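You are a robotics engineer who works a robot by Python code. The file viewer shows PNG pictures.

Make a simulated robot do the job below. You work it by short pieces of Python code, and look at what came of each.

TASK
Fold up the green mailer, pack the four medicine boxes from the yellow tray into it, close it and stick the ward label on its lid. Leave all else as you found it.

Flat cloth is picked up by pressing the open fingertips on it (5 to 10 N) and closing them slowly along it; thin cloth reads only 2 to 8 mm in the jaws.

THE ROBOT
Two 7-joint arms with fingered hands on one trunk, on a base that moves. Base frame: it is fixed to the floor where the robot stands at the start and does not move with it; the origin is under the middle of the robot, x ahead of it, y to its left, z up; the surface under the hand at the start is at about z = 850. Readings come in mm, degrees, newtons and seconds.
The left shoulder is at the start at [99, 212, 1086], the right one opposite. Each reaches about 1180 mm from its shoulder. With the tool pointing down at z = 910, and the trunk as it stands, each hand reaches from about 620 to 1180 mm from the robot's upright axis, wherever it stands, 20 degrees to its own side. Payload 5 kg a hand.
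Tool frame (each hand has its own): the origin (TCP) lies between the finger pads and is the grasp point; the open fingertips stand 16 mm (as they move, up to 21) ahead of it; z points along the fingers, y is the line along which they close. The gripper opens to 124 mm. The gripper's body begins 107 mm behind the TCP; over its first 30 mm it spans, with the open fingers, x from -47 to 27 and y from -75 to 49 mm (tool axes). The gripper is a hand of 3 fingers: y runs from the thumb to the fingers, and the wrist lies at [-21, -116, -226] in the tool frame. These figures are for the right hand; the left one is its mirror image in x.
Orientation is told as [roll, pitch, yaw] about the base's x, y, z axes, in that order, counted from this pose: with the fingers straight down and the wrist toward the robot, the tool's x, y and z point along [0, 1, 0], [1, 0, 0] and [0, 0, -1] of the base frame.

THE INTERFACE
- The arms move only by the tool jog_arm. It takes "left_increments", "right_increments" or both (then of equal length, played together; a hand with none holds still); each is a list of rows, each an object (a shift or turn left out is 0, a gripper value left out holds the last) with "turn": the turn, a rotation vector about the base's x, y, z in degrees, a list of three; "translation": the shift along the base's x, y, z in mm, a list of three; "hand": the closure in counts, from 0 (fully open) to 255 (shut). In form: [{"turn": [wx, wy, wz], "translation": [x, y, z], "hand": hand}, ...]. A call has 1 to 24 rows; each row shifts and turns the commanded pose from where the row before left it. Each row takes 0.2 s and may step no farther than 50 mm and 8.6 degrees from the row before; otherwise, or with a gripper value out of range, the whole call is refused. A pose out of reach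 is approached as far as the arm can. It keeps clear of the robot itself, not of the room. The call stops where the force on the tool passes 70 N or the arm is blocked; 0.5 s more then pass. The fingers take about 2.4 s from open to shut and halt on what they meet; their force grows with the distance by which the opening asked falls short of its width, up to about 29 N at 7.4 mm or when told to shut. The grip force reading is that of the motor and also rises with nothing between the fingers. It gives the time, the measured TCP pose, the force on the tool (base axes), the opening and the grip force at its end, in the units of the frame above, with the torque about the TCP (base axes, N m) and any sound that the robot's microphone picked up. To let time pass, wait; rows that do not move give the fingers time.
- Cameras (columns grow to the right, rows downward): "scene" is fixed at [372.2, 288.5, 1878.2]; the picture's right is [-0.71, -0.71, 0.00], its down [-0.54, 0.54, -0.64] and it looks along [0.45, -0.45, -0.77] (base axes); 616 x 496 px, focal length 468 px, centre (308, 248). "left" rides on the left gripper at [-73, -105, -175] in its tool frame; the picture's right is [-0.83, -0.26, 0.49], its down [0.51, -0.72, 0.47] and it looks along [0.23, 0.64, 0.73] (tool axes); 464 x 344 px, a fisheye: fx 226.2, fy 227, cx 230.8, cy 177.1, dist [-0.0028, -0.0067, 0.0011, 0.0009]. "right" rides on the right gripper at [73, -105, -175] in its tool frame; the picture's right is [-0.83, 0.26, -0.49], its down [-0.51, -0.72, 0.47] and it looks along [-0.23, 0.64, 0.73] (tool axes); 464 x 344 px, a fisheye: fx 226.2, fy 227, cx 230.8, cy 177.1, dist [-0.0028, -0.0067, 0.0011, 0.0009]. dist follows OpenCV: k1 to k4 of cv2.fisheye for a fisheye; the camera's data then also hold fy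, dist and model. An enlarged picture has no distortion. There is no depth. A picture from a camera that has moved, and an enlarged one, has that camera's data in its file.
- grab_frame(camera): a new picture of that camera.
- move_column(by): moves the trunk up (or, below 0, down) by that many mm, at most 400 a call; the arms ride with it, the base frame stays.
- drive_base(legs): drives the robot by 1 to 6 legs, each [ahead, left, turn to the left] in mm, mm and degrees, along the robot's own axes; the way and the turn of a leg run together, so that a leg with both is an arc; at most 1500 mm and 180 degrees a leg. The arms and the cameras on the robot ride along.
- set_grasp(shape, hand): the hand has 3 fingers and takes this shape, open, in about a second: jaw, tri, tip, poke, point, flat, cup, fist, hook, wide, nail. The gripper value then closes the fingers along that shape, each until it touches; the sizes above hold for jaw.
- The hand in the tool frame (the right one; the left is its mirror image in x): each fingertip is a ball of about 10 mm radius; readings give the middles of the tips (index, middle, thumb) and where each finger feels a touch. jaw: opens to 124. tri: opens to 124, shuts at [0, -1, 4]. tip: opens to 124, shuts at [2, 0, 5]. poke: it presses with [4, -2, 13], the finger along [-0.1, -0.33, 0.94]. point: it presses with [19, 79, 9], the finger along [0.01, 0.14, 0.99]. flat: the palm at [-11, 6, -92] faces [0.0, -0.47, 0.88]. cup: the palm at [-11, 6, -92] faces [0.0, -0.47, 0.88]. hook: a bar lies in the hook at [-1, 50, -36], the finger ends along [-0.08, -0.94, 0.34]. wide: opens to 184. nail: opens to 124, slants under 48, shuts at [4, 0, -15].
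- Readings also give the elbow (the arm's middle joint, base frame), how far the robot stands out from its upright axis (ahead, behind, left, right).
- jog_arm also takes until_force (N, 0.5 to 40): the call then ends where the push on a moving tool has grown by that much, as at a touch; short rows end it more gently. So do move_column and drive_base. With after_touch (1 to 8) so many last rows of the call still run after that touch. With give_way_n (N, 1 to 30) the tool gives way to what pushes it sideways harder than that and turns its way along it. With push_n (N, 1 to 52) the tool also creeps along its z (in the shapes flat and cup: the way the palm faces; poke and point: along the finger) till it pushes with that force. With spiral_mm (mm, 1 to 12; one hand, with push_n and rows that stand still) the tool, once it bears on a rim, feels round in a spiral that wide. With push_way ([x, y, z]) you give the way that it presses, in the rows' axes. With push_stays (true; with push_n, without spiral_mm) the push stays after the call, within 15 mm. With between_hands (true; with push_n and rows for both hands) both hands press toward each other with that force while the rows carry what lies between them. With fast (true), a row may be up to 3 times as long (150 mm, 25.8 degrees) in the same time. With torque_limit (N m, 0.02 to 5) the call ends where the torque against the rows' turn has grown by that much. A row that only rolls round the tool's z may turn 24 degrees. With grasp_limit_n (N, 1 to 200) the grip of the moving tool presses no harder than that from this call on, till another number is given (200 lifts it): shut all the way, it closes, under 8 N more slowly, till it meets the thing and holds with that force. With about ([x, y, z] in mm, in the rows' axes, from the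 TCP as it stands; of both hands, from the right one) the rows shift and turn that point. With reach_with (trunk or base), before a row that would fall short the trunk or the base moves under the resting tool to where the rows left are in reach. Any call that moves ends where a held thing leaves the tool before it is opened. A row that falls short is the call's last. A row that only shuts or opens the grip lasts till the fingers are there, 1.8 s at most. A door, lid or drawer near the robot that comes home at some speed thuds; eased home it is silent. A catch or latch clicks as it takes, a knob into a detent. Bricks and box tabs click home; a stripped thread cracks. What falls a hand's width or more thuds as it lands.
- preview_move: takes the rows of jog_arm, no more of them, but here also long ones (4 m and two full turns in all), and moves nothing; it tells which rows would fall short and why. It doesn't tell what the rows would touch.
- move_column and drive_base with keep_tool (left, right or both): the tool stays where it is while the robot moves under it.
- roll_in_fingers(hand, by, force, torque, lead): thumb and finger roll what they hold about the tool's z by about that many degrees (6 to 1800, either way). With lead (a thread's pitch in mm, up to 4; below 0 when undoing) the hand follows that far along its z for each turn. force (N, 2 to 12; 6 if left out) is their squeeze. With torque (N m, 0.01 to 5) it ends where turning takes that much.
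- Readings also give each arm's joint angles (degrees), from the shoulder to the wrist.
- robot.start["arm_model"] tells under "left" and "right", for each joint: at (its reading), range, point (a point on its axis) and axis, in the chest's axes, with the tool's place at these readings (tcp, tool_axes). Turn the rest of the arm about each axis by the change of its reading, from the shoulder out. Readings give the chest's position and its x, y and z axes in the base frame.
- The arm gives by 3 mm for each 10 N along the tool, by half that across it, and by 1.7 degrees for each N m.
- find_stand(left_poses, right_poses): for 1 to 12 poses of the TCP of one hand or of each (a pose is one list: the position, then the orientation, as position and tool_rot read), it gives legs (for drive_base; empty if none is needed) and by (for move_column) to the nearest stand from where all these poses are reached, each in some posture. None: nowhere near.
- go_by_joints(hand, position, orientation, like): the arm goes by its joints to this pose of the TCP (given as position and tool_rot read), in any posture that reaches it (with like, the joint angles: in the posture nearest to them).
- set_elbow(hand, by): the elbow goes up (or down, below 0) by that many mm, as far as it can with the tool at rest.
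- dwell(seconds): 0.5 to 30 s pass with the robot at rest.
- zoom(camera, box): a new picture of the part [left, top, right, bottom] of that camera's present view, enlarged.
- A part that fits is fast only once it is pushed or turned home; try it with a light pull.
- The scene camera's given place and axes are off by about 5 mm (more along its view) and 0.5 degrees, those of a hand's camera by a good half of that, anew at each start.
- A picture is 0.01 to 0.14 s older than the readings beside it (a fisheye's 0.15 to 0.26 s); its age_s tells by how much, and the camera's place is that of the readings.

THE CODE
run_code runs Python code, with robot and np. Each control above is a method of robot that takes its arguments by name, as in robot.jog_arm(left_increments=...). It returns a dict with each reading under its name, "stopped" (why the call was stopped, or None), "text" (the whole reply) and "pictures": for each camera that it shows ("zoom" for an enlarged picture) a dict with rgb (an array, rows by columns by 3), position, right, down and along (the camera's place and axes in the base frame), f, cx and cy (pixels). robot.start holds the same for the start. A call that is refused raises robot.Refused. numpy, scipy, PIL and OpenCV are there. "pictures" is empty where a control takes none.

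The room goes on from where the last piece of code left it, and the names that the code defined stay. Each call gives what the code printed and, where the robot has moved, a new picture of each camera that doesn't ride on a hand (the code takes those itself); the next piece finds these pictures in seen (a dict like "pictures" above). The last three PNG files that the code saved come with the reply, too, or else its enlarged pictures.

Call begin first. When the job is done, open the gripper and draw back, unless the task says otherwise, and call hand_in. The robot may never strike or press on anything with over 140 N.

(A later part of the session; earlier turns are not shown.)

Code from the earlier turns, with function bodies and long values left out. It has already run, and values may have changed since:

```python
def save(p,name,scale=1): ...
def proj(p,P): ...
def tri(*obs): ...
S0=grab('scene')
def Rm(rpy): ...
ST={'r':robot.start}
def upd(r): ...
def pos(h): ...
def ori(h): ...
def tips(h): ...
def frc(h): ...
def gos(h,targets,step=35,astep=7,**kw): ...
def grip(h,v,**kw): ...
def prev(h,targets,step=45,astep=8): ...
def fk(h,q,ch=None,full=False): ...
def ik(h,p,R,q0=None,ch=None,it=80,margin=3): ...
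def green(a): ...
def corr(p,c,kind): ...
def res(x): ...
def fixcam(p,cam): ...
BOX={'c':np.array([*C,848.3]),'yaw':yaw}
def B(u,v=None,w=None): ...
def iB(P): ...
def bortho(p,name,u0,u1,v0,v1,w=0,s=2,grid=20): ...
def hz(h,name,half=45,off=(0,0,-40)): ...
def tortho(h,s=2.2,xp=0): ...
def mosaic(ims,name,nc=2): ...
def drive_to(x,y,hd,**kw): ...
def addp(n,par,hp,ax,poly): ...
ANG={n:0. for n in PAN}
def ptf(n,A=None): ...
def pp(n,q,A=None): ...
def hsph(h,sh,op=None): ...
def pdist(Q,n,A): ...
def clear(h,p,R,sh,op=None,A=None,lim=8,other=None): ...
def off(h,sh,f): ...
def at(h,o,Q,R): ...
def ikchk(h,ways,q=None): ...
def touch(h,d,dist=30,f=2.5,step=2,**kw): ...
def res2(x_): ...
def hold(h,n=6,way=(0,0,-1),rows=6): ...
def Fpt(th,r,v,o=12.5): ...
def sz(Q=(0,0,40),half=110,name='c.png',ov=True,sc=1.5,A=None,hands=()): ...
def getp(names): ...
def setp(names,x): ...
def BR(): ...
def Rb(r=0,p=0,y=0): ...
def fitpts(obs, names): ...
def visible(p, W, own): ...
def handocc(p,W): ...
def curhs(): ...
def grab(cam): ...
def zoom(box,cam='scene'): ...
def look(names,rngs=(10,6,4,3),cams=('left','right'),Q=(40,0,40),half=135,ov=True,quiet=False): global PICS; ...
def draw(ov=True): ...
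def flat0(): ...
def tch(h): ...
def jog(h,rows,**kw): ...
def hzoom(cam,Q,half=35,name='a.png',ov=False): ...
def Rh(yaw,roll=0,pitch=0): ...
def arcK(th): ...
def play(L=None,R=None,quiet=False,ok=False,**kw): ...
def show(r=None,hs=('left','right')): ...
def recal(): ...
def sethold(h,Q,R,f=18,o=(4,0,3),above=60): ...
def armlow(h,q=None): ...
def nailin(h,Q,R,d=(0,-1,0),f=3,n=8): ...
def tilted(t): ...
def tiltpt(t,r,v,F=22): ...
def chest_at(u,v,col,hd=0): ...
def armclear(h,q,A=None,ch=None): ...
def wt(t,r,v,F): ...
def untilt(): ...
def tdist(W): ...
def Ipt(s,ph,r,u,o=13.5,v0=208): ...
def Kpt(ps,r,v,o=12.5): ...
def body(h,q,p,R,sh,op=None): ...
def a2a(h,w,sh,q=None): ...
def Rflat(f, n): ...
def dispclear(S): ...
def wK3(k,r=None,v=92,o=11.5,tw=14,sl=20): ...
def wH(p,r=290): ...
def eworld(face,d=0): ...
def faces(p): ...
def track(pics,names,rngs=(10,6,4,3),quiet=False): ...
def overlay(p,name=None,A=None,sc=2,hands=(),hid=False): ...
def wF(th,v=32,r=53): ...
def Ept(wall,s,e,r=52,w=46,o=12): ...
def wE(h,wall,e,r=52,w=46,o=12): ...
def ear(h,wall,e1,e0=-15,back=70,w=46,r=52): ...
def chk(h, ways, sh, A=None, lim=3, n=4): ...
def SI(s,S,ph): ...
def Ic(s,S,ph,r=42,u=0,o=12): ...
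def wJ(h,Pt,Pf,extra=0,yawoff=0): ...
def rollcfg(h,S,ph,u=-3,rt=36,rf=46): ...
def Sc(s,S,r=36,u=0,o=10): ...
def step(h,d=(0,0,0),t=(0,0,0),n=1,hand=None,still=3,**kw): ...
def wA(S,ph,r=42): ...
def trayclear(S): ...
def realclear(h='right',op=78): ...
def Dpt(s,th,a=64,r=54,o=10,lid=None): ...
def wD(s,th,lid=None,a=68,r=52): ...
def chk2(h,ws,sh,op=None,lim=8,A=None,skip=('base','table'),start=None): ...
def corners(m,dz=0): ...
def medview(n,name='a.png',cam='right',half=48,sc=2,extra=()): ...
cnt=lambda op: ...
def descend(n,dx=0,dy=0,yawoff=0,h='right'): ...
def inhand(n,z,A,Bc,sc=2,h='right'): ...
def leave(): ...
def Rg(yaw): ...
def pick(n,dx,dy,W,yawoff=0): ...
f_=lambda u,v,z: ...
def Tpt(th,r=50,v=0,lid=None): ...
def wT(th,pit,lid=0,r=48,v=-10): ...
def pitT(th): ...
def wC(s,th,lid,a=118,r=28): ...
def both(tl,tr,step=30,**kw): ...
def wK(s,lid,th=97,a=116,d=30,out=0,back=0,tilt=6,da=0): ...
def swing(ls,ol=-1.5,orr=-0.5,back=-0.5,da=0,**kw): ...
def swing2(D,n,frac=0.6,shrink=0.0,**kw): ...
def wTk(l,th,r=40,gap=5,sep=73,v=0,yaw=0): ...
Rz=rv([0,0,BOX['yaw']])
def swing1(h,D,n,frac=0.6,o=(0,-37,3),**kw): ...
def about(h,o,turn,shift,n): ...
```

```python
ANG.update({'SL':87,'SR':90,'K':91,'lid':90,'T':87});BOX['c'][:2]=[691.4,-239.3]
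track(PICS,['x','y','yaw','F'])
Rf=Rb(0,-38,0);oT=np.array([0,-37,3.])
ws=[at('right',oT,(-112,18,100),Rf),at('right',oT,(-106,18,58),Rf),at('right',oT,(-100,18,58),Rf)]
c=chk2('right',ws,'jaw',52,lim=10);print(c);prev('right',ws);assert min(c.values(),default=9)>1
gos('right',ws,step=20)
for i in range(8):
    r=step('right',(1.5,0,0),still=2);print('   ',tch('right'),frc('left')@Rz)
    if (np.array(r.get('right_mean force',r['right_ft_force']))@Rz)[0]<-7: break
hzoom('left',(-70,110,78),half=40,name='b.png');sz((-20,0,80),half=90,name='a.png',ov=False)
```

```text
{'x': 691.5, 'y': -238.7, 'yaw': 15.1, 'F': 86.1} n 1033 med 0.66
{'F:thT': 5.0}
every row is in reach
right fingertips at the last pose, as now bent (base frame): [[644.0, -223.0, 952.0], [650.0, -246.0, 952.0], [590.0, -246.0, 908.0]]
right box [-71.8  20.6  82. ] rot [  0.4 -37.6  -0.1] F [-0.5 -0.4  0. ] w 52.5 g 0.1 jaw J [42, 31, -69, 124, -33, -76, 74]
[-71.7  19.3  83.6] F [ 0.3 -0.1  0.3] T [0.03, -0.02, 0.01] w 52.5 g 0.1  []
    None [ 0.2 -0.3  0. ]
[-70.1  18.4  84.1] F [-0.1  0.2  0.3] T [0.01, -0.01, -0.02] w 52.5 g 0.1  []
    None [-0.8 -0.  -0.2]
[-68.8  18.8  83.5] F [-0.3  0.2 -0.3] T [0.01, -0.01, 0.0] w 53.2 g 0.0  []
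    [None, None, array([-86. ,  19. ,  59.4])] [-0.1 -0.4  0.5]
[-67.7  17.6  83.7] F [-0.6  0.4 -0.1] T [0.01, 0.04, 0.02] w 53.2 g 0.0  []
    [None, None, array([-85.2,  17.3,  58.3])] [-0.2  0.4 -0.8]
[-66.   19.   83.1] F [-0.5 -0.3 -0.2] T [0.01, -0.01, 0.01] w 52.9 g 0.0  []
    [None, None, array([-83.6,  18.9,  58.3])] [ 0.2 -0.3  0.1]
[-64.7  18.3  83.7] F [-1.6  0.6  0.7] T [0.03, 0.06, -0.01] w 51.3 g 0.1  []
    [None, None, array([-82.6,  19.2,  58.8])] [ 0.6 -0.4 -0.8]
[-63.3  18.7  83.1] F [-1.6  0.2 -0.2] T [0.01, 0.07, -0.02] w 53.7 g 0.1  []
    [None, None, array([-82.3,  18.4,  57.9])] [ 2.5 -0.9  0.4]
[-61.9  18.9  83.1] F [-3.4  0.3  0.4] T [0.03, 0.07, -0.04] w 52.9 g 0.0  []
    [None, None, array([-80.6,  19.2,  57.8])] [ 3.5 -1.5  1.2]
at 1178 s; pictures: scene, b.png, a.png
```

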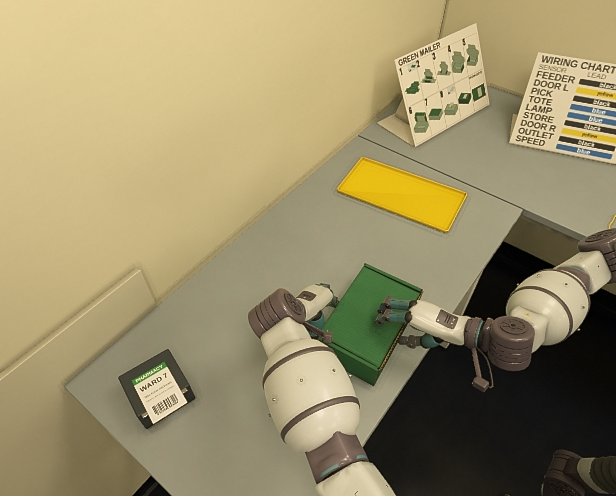

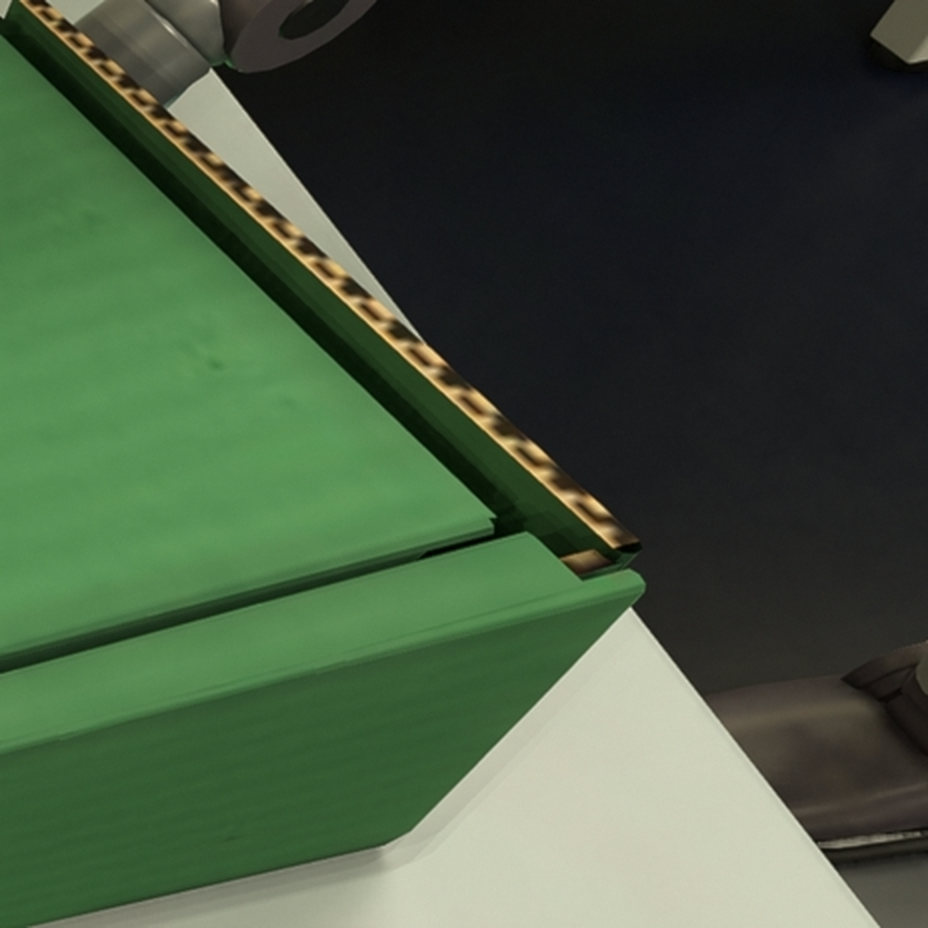

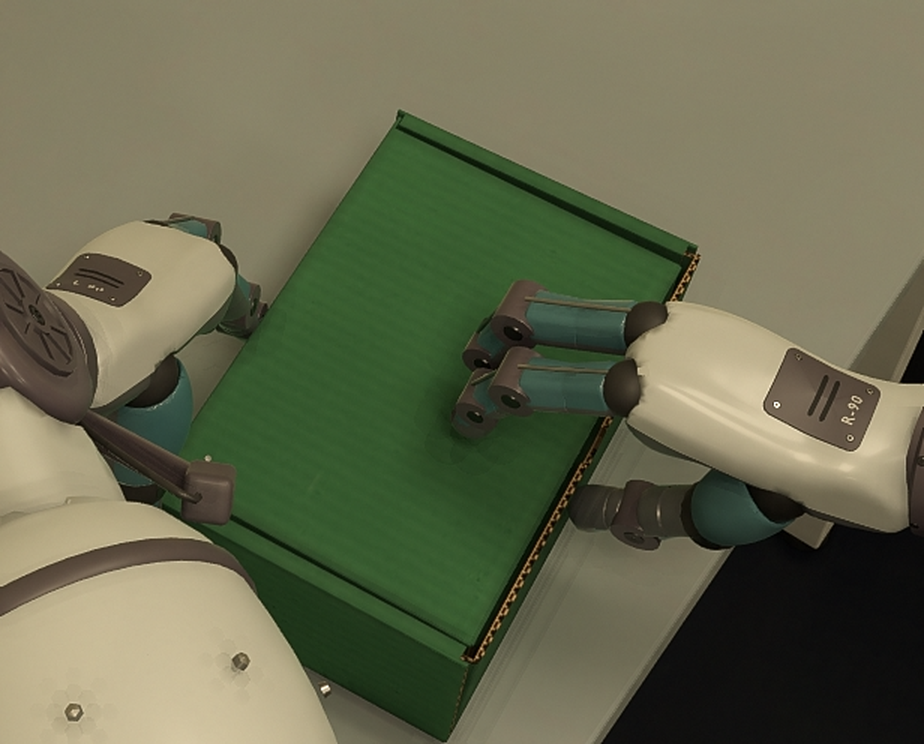

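```python
for i in range(4):
    r=step('right',(1.5,0,0),still=2);print('   ',tch('right'),frc('left')@Rz)
    if (np.array(r.get('right_mean force',r['right_ft_force']))@Rz)[0]<-6.5: break
hzoom('left',(-70,110,78),half=40,name='b.png')
step('right',(-16,0,0),n=5)
hzoom('left',(-70,110,78),half=40,name='c.png')
step('left',(12,0,0),n=3)
gos('right',[(pos('right')+Rz@[-10,0,50],ori('right')),(B(-40,-230,190),Rb(0,-10,30))],quiet=True)
sz((-20,0,80),half=90,name='a.png',ov=False)
```

```text
[-60.6  18.9  82.2] F [-2.5  0.  -0.6] T [0.05, 0.03, -0.02] w 51.9 g 0.0  []
    [None, None, array([-78.3,  19.3,  56.1])] [ 2.4 -0.6 -0.4]
[-59.6  17.9  82.8] F [-3.6 -0.  -0.5] T [0.01, 0.08, 0.02] w 53.1 g 0.1  []
    [None, None, array([-77.4,  18. ,  57.4])] [ 3.5 -0.5  0.5]
[-59.1  20.7  83.8] F [-5.1 -0.   1.2] T [0.05, 0.12, -0.01] w 52.2 g 0.1  []
    [None, None, array([-77.7,  19.8,  58.5])] [ 4.7  0.1 -1.6]
[-57.7  20.1  83.4] F [-5.5  0.2  1.2] T [-0.02, 0.17, -0.03] w 52.9 g 0.2  []
    [None, None, array([-77.1,  19.8,  57.1])] [ 6.5  0.1 -0.7]
[-71.5  19.5  83.9] F [-0.1 -0.4 -0.2] T [-0.0, 0.02, -0.04] w 51.7 g 0.1  []
[100.3  76.6  56.2] F [ 0.1 -0.4  0.4] T [0.0, 0.0, 0.02] w 117.0 g 0.1  []
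at 1192 s; pictures: scene, b.png, c.png, a.png
```

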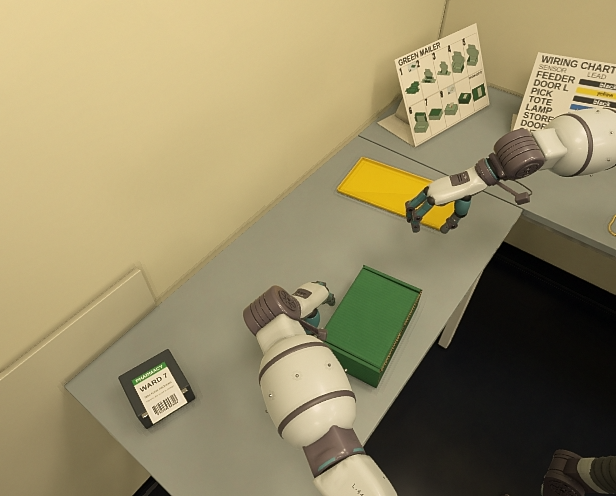

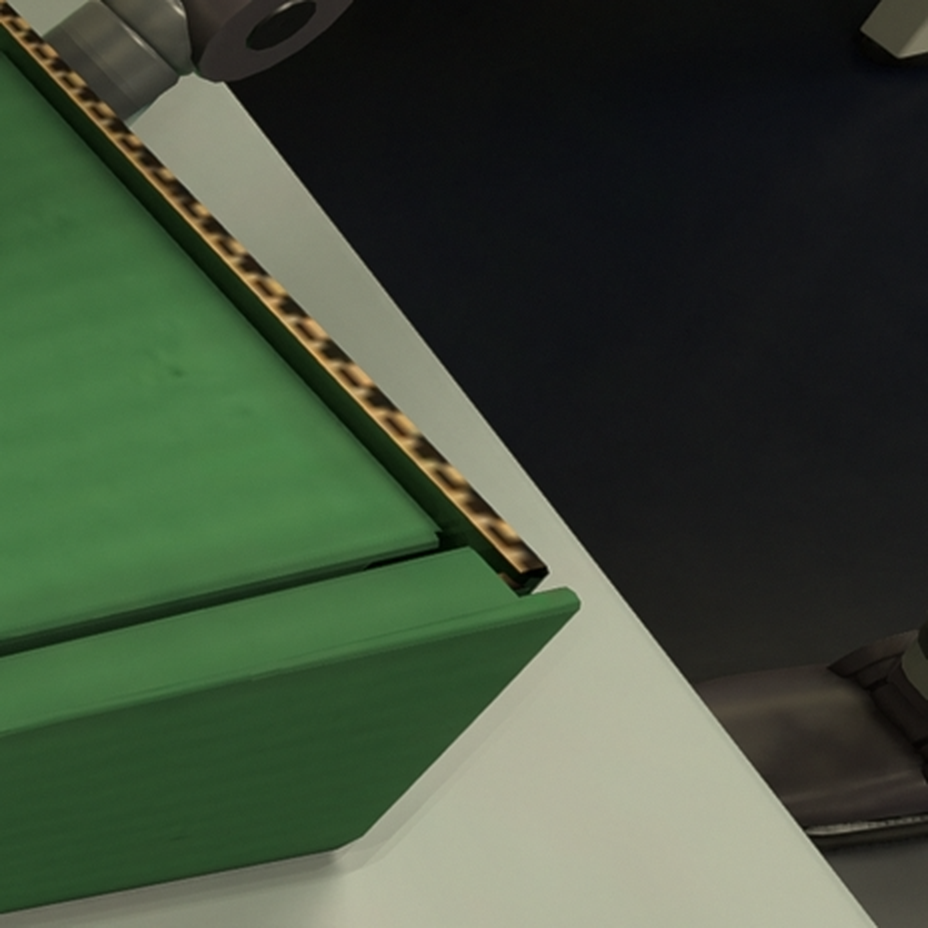

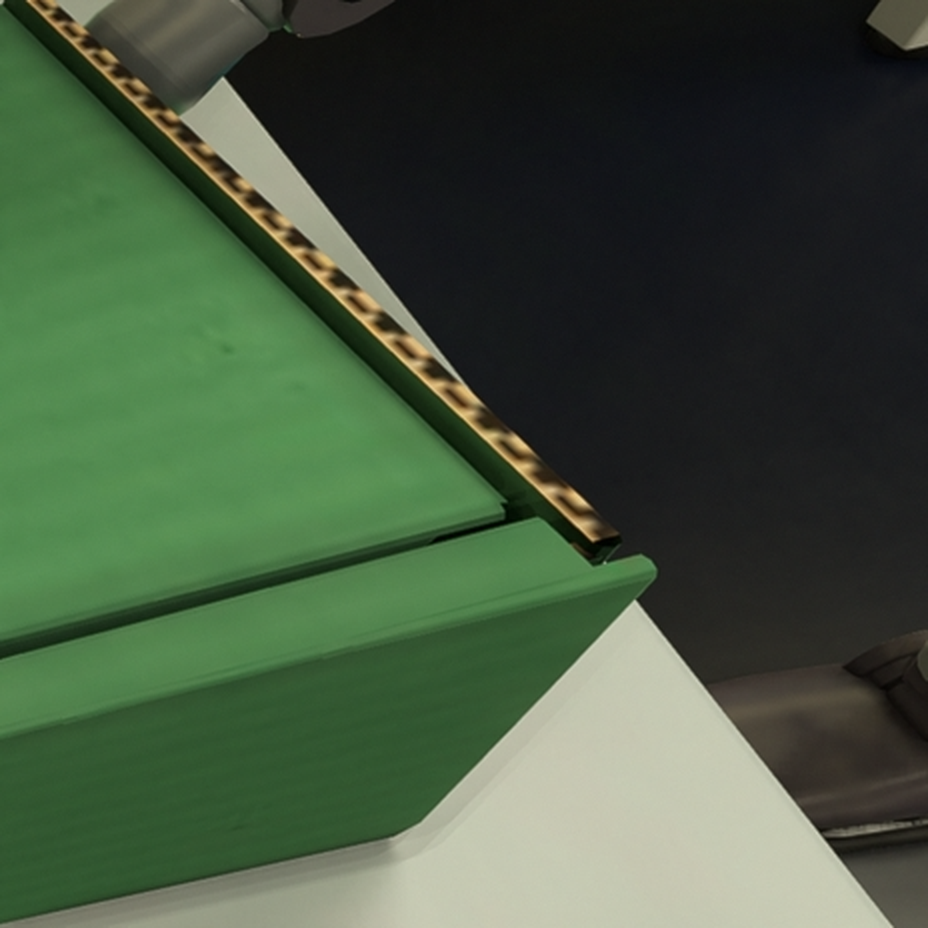

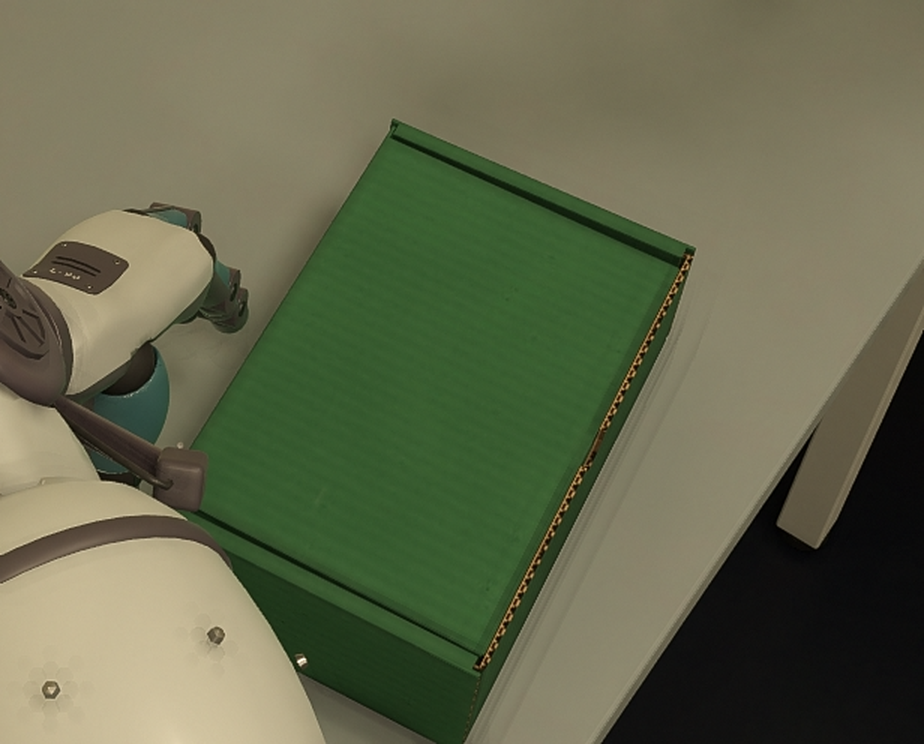

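```python
gos('left',[(pos('left')+[0,0,80],ori('left')),(np.array([740,130,1020.]),Rm([0,-10,-30])),(np.array([720,290,1000.]),Rm([0,-15,-5]))])
ANG.update({'F':90.5})
c0=np.array([870,230,920.])
uv=proj(S0,c0);zs=zoom([uv[0]-55,uv[1]-50,uv[0]+55,uv[1]+45]);save(zs,'a.png',2)
pl=grab('left');save(pl,'b.png',2);print(proj(pl,c0))
```

```text
left box [165.9 504.7 151.2] rot [ -0.2 -14.8 -19.7] F [-0.2 -0.6  0.4] w 117.0 g 0.1 jaw J [60, 68, -50, 84, 82, -35, -8]
[267.4 165.9]
at 1198 s; pictures: scene, a.png, b.png
```

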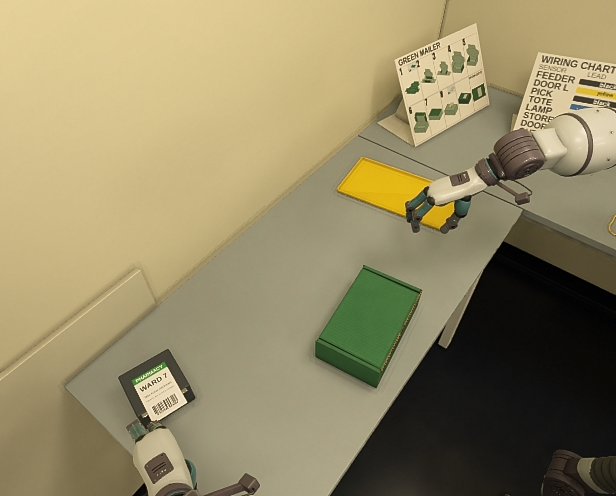

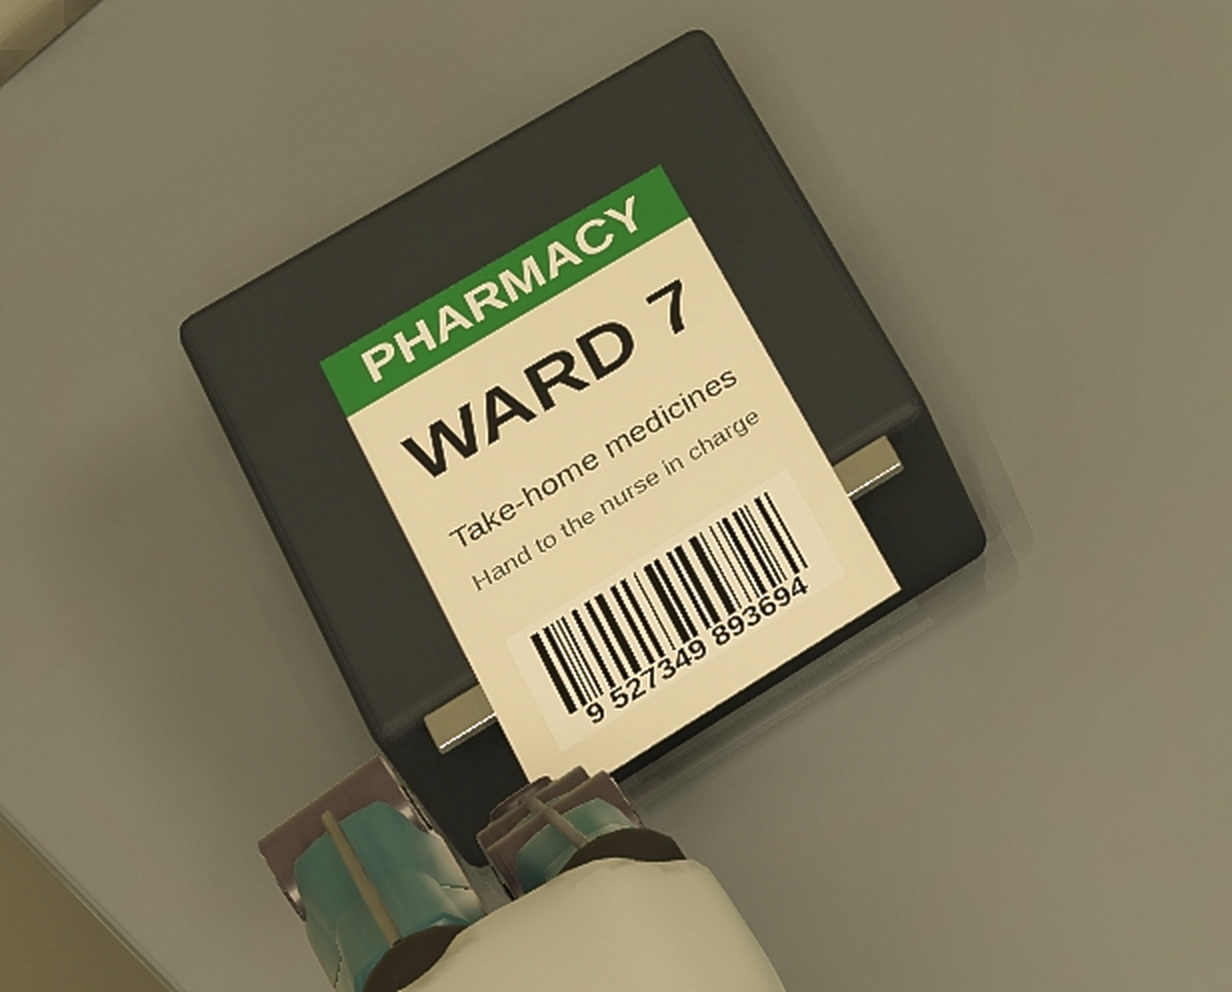

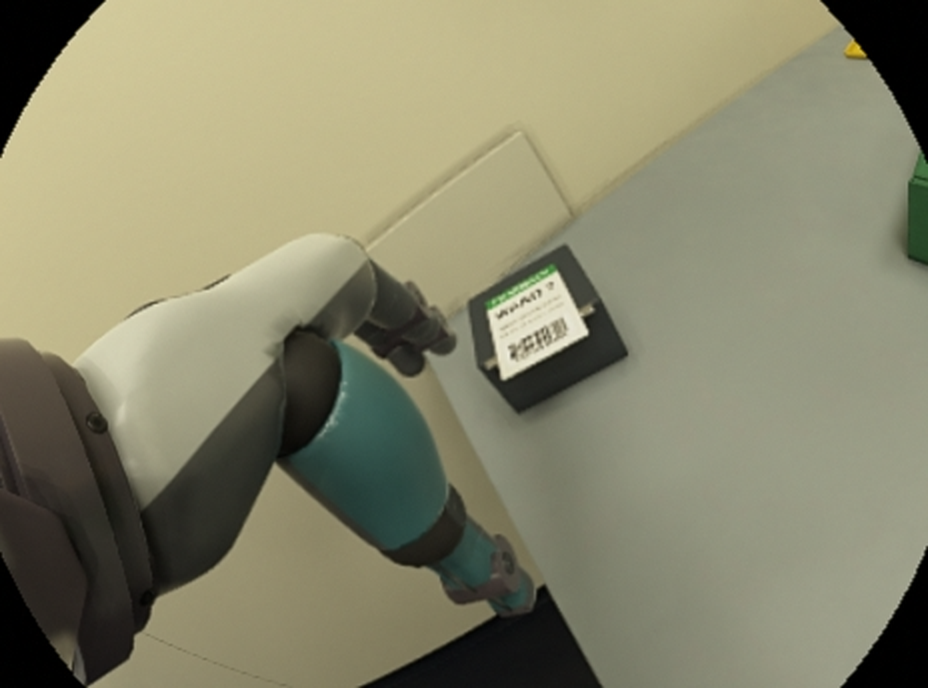

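```python
zl=zoom([225,115,320,210],'left');save(zl,'a.png',2.4)
gos('left',[(np.array([700,330,1010.]),Rm([0,-10,-30])),(np.array([800,380,1000.]),Rm([0,-20,-60]))],quiet=True)
pl=grab('left');uv=proj(pl,c0);print(uv,pl['position'])
zl2=zoom([uv[0]-55,uv[1]-55,uv[0]+55,uv[1]+55],'left');save(zl2,'b.png',2.4)
uv=proj(S0,c0);zs=zoom([uv[0]-55,uv[1]-50,uv[0]+55,uv[1]+45]);save(zs,'c.png',2)
```

```text
left box [214.9 559.7 152.8] rot [ -0.3 -15.7 -61.7] F [0.  0.9 0.3] w 117.0 g 0.0 jaw J [85, 41, -46, 15, 110, -84, -92]
   > left hand out of reach, approached as far as the arm can: row 7 (row 7: the arm is stretched; short by 6.0 mm and 2.0 degrees)
Traceback (most recent call last):
  File "code168", line 2, in <module>
    gos('left',[(np.array([700,330,1010.]),Rm([0,-10,-30])),(np.array([800,380,1000.]),Rm([0,-20,-60]))],quiet=True)
    ~~~^^^^^^^^^^^^^^^^^^^^^^^^^^^^^^^^^^^^^^^^^^^^^^^^^^^^^^^^^^^^^^^^^^^^^^^^^^^^^^^^^^^^^^^^^^^^^^^^^^^^^^^^^^^^^
  File "code5", line 59, in gos
    return play(**{h[0].upper():path(h,targets,step,astep)},**kw)
  File "code31", line 13, in play
    if bad and not ok: raise RuntimeError('move fell short or stopped')
                       ^^^^^^^^^^^^^^^^^^^^^^^^^^^^^^^^^^^^^^^^^^^^^^^^
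RuntimeError: move fell short or stopped
at 1204 s; pictures: scene, a.png
```

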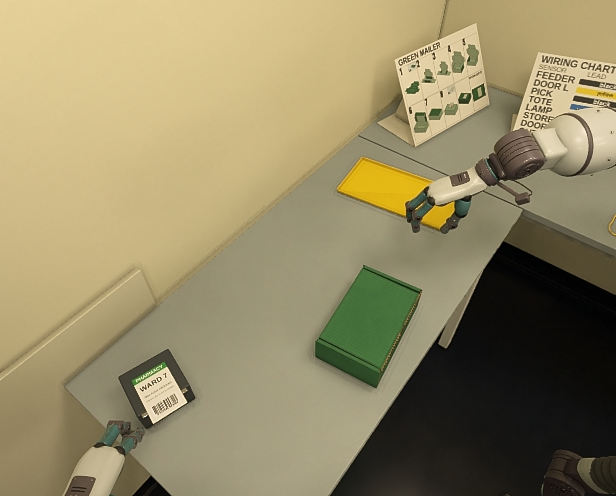

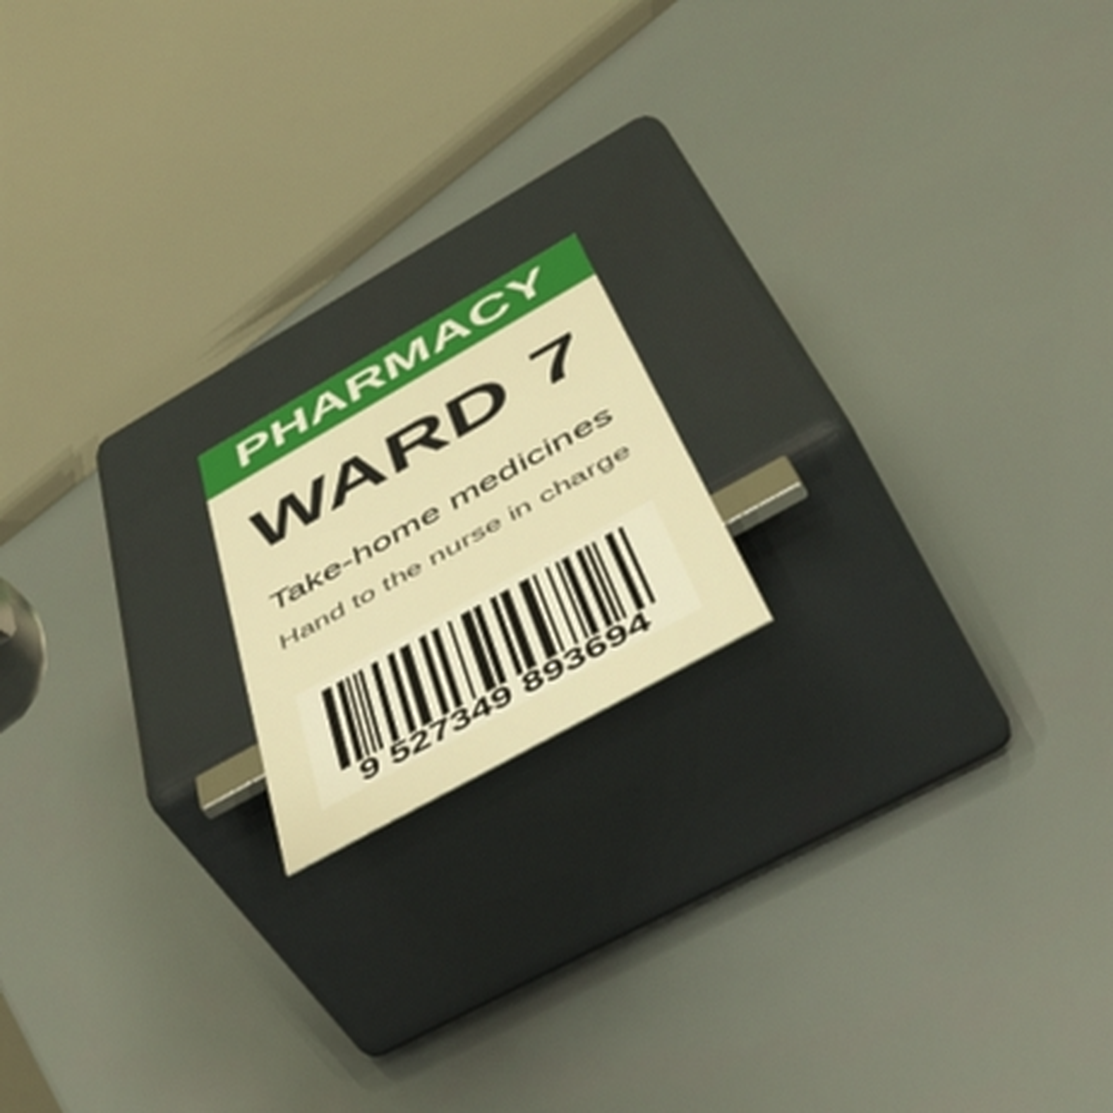

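```python
upd(robot.dwell(seconds=0.5))
pl=grab('left');uv=proj(pl,c0);print(uv,pl['position'])
zl2=zoom([uv[0]-55,uv[1]-55,uv[0]+55,uv[1]+55],'left');save(zl2,'b.png',2.4)
uv=proj(S0,c0);zs=zoom([uv[0]-55,uv[1]-50,uv[0]+55,uv[1]+45]);save(zs,'c.png',2)
```

```text
[244.5 177. ] [ 600.   416.5 1146. ]
at 1208 s; pictures: scene, b.png, c.png
```

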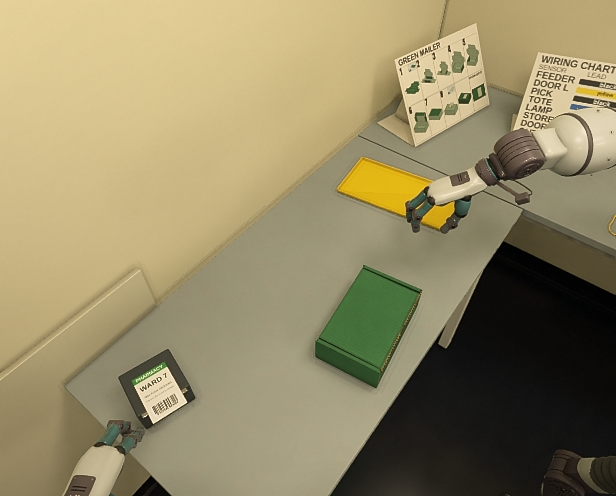

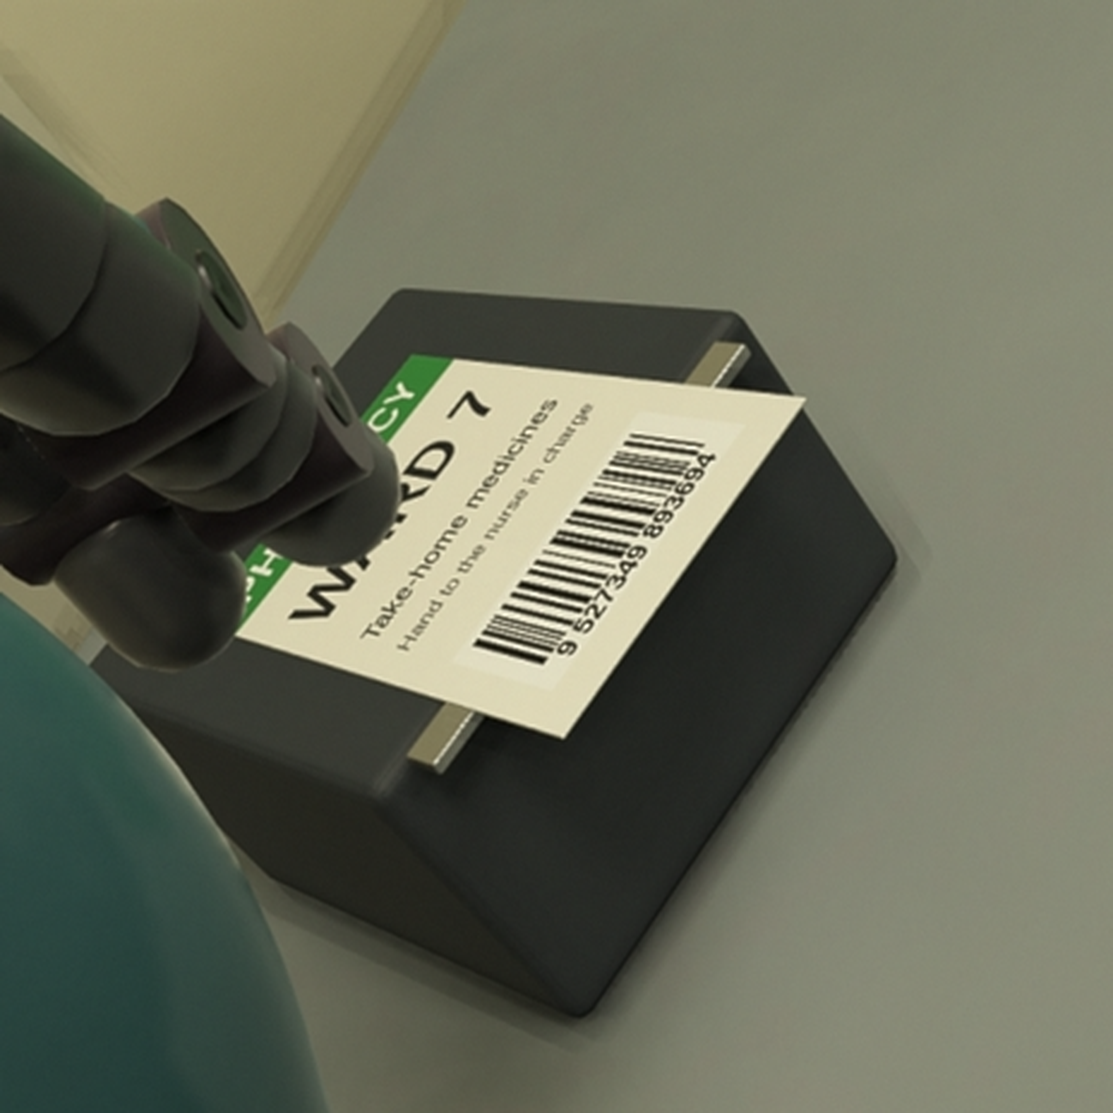

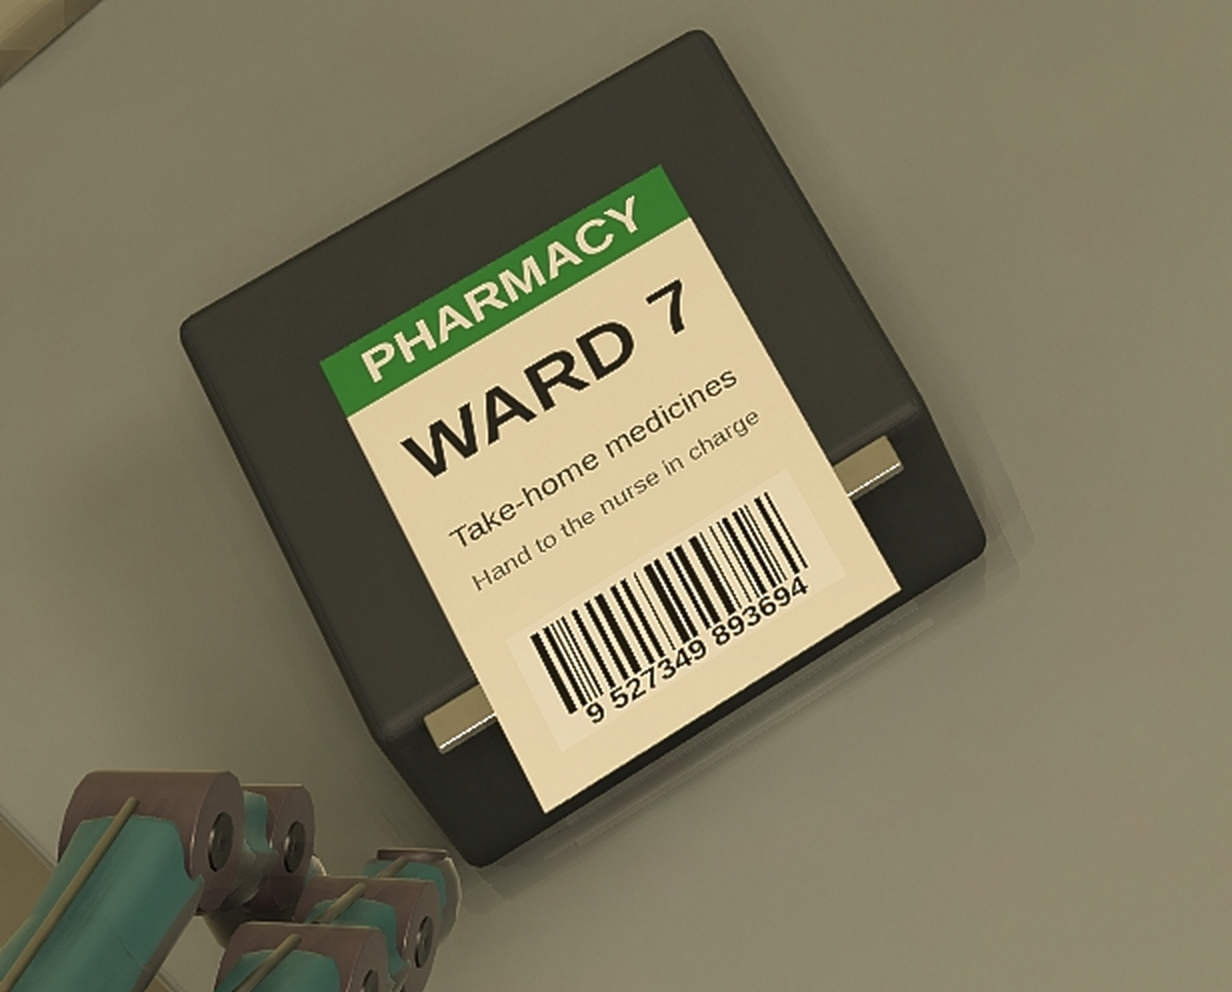

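```python
def T3(a=None,b=None,c=None):
    o=[]
    if a: o.append((zs,a[0]/2-.25,a[1]/2-.25))
    if b: o.append((zl,b[0]/2.4-.3,b[1]/2.4-.3))
    if c: o.append((zl2,c[0]/2.4-.3,c[1]/2.4-.3))
    return tri(*o)
PTS={'farL':((320,361),(198,454),None),'farR':((662,165),(576,233),(411,354)),'nearR':((901,589),(775,620),(806,398)),'nearL':((545,813),(287,877),(565,739)),
'bandL':((347,417),(207,499),(235,636)),'bandR':((691,217),(596,275),(454,359)),
'barL_front':((440,749),(203,809),(434,767)),'barR_front':((901,463),(805,486),(745,346)),'barL_back':((424,717),(195,780),(408,756)),'barR_back':((885,435),(786,454),(714,341)),
'botL':((478,866),(374,1055),(582,1017)),'botR':((986,548),(1009,738),(896,562))}
X={}
for k,v in PTS.items():
    X[k],e=T3(*v);print(k,X[k].round(1),e)
print(np.linalg.norm(X['farL']-X['nearL']),np.linalg.norm(X['farR']-X['nearR']),np.linalg.norm(X['nearL']-X['nearR']),np.linalg.norm(X['farL']-X['farR']))
ed=(X['farL']-X['nearL']+X['farR']-X['nearR']);ed/=np.linalg.norm(ed);print(ed,np.degrees(np.arctan2(ed[1],ed[0])))
nc=(X['nearL']+X['nearR'])/2
for k in X: print(k,round((X[k]-nc)@ed,1))
```

```text
farL [953.  253.6 921.4] [np.float64(0.3), np.float64(0.3)]
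farR [938.3 178.5 923.9] [np.float64(0.5), np.float64(1.2), np.float64(1.1)]
nearR [825.9 197.3 923.9] [np.float64(0.6), np.float64(1.5), np.float64(1.3)]
nearL [838.1 272.4 923.6] [np.float64(0.8), np.float64(1.3), np.float64(1.0)]
bandL [936.6 255.9 923.5] [np.float64(0.8), np.float64(1.0), np.float64(0.9)]
bandR [923.7 181.1 923.8] [np.float64(0.5), np.float64(1.3), np.float64(1.1)]
barL_front [864.3 279.9 922.4] [np.float64(0.8), np.float64(1.2), np.float64(1.1)]
barR_front [848.3 181.5 922.3] [np.float64(0.7), np.float64(1.5), np.float64(1.2)]
barL_back [871.5 278.8 922.8] [np.float64(0.9), np.float64(1.4), np.float64(1.1)]
barR_back [855.3 180.5 923.3] [np.float64(0.5), np.float64(1.3), np.float64(1.2)]
botL [875.1 286.5 849.7] [np.float64(1.1), np.float64(1.5), np.float64(1.4)]
botR [856.2 171.5 849.5] [np.float64(0.5), np.float64(1.0), np.float64(1.0)]
116.48992542145166 113.9489474848279 76.0993293713296 76.5552147998491
[ 1.  -0.2 -0. ] -9.376998478488321
farL 116.4
farR 114.0
nearR 0.1
nearL -0.1
bandL 99.8
bandR 99.3
barL_front 24.6
barR_front 24.8
barL_back 31.8
barR_back 31.9
botL 34.9
botR 35.0
at 1208 s; pictures: none, as the robot has not moved
```

```python
LH=-9.4;ed=np.array([np.cos(np.radians(LH)),np.sin(np.radians(LH)),0]);nc=(X['nearL']+X['nearR'])/2
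oP=np.array([1.5,-0.5,4.3])
def armz(h,q,p,R,op=40):
    S=body(h,q,p,R,'jaw',op);d=tdist(S[:,:3])-S[:,3];return round(d[:-11].min()),round(d[-11:].min())
for pit in (-50,-55,-60,-65):
    R=Rm([0,pit,LH]);p=nc+ed*15+[0,0,2]-R@oP;q,e1,e2=ik('left',p,R,[55,55,-45,90,60,-30,0],it=150);pts=fk('left',q,full=True)[2]
    print(pit,np.round(q),round(e1,1),'elbow',pts[3].round(),'wrist',pts[5].round(),armz('left',q,p,R))
look(['x','y','yaw'],Q=(0,0,70),half=90)
for pit in (-60,-75):
    w=at('left',oP,(-40,0,115),Rb(0,pit,0));q,e1,e2=ik('left',w[0],w[1],[40,30,-45,110,-30,-60,50],it=150);pts=fk('left',q,full=True)[2]
    print(pit,np.round(q),round(e1,1),'elbow',iB(pts[3]).round(),'wrist',iB(pts[5]).round(),armz('left',q,w[0],w[1]),clear('left',w[0],w[1],'jaw',0,lim=25))
```

```text
-50 [ 41.  19.  16.  65.  88. -44. -77.] 0.0 elbow [236.  46. 969.] wrist [603. 293. 985.] (45, 49)
-55 [ 60.  53. -67.  62.  46.  28.  26.] 0.0 elbow [ 199.  237. 1145.] wrist [599. 294. 963.] (43, 82)
-60 [ 58.  51. -65.  60.  47.  34.  24.] 0.0 elbow [ 202.  227. 1130.] wrist [597. 294. 941.] (22, 60)
-65 [ 57.  49. -64.  57.  47.  40.  23.] 0.0 elbow [ 207.  216. 1115.] wrist [597. 294. 918.] (0, 39)
{'x': 691.0, 'y': -237.2, 'yaw': 15.1} n 1690 med 0.57
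-60 [ 17.  19. -45. 118. -71. -55.  75.] 0.0 elbow [-554.  369.   41.] wrist [-297.   20.  130.] (81, 169) {'F:th2': 20.0, 'F:th3': 20.0, 'lid:th2': 21.4, 'lid:th3': 21.4, 'lid:thT': 22.4, 'T:th2': 22.6, 'T:th3': 22.6}
-75 [ 22.  23. -53. 110. -92. -61.  96.] 0.0 elbow [-521.  399.   56.] wrist [-292.   20.   63.] (75, 136) {'F:th1': 17.6, 'F:th2': 9.6, 'F:th3': 14.3, 'lid:th1': 22.0, 'lid:th2': 12.5, 'lid:th3': 14.1, 'lid:thT': 21.1, 'T:th1': 21.9, 'T:th2': 13.1, 'T:th3': 16.2}
at 1211 s; pictures: scene, a.png, b.png, c.png
```

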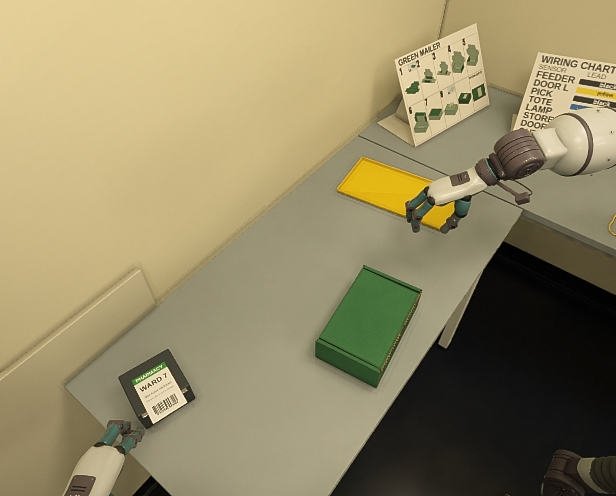

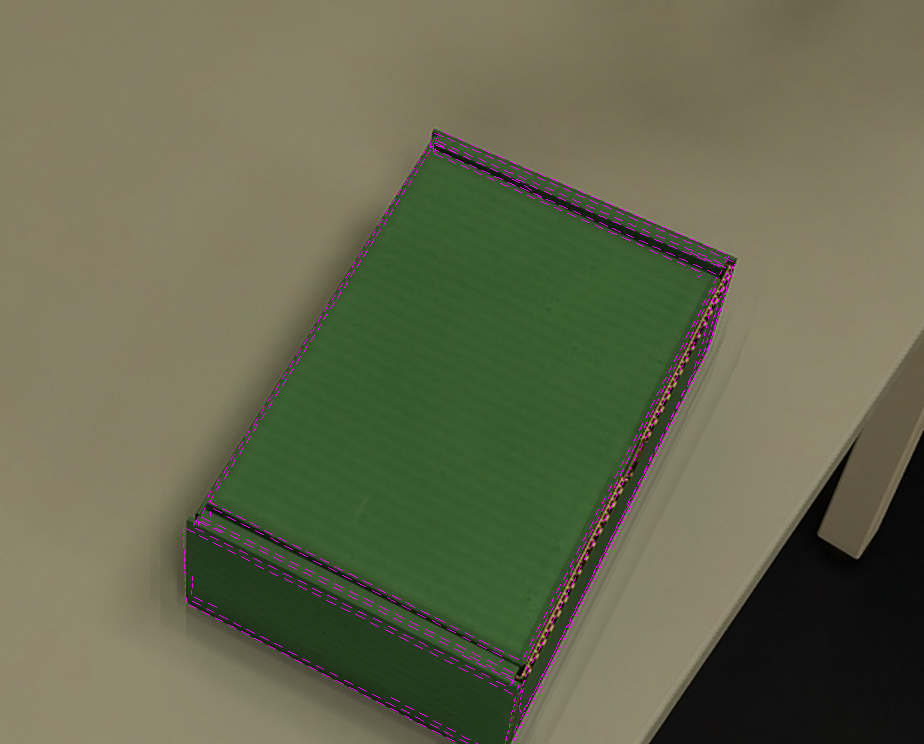

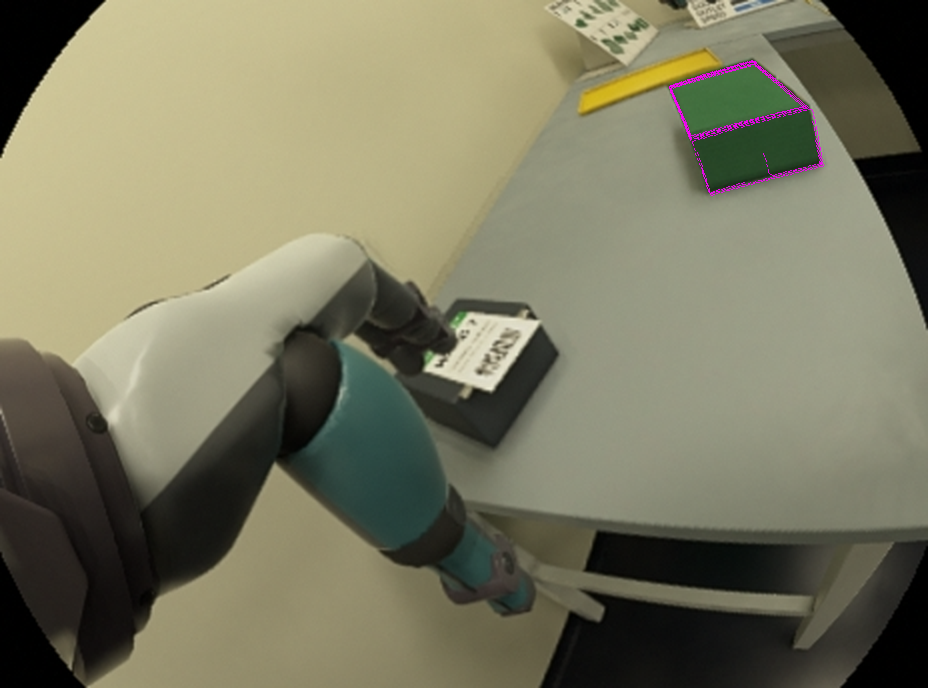

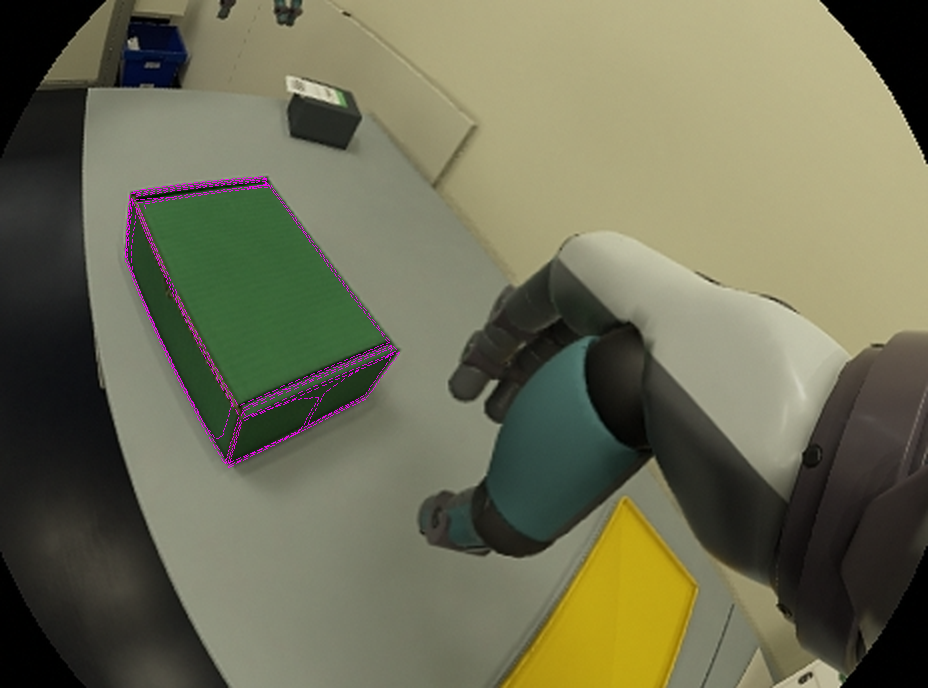

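```python
gos('left',[(np.array([700,320,1050.]),Rm([0,-12,-30])),(np.array([690,270,1060.]),Rm([0,-15,-9]))])
grip('left',cnt(34))
RL=Rm([0,-58,LH]);pG=nc+ed*14+[0,0,2.0]-RL@oP
pre=pG-ed*90+[0,0,90]
q,e1,e2=ik('left',pre,RL,[58,55,-65,75,47,30,24],it=150);print(q.round(),e1)
r=upd(robot.go_by_joints(hand='left',position=pre.tolist(),orientation=[0,-58,LH],like=q.tolist()));show(r,['left']);print(r['left_elbow'],pos('left'),ST['r']['left_fingertips'])
prev('left',[(pG-ed*55,RL),(pG,RL)])
save(grab('left'),'a.png',2)
```

```text
left box [132.6 488.5 209.5] rot [  0.1 -15.  -24. ] F [ 0.9  0.9 -0.8] w 117.0 g 0.1 jaw J [60, 73, -48, 91, 86, -39, -10]
left box [131.8 487.9 207.9] rot [  0.1 -15.  -24.1] F [0.3 0.6 0. ] w 34.9 g 0.0 jaw J [60, 73, -48, 91, 86, -39, -10]
[ 48.  67. -52.  83.  51.  24.  20.] 2.2914314707516465e-13
left box [187.3 450.7 168. ] rot [ -0.  -58.2 -24.4] F [ 0.5 -0.3  0. ] w 36.0 g 0.0 jaw J [47, 66, -50, 83, 51, 23, 20]
[87.7, 282.8, 1178.1] [ 754.5  246.7 1018.8] [[-8.3, 26.9, 4.1], [14.6, 26.4, 5.5], [0.1, -28.5, 3.7]]
every row is in reach
left fingertips at the last pose, as now bent (base frame): [[858.0, 220.0, 948.0], [862.0, 243.0, 948.0], [829.0, 233.0, 903.0]]
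at 1220 s; pictures: scene, a.png
```

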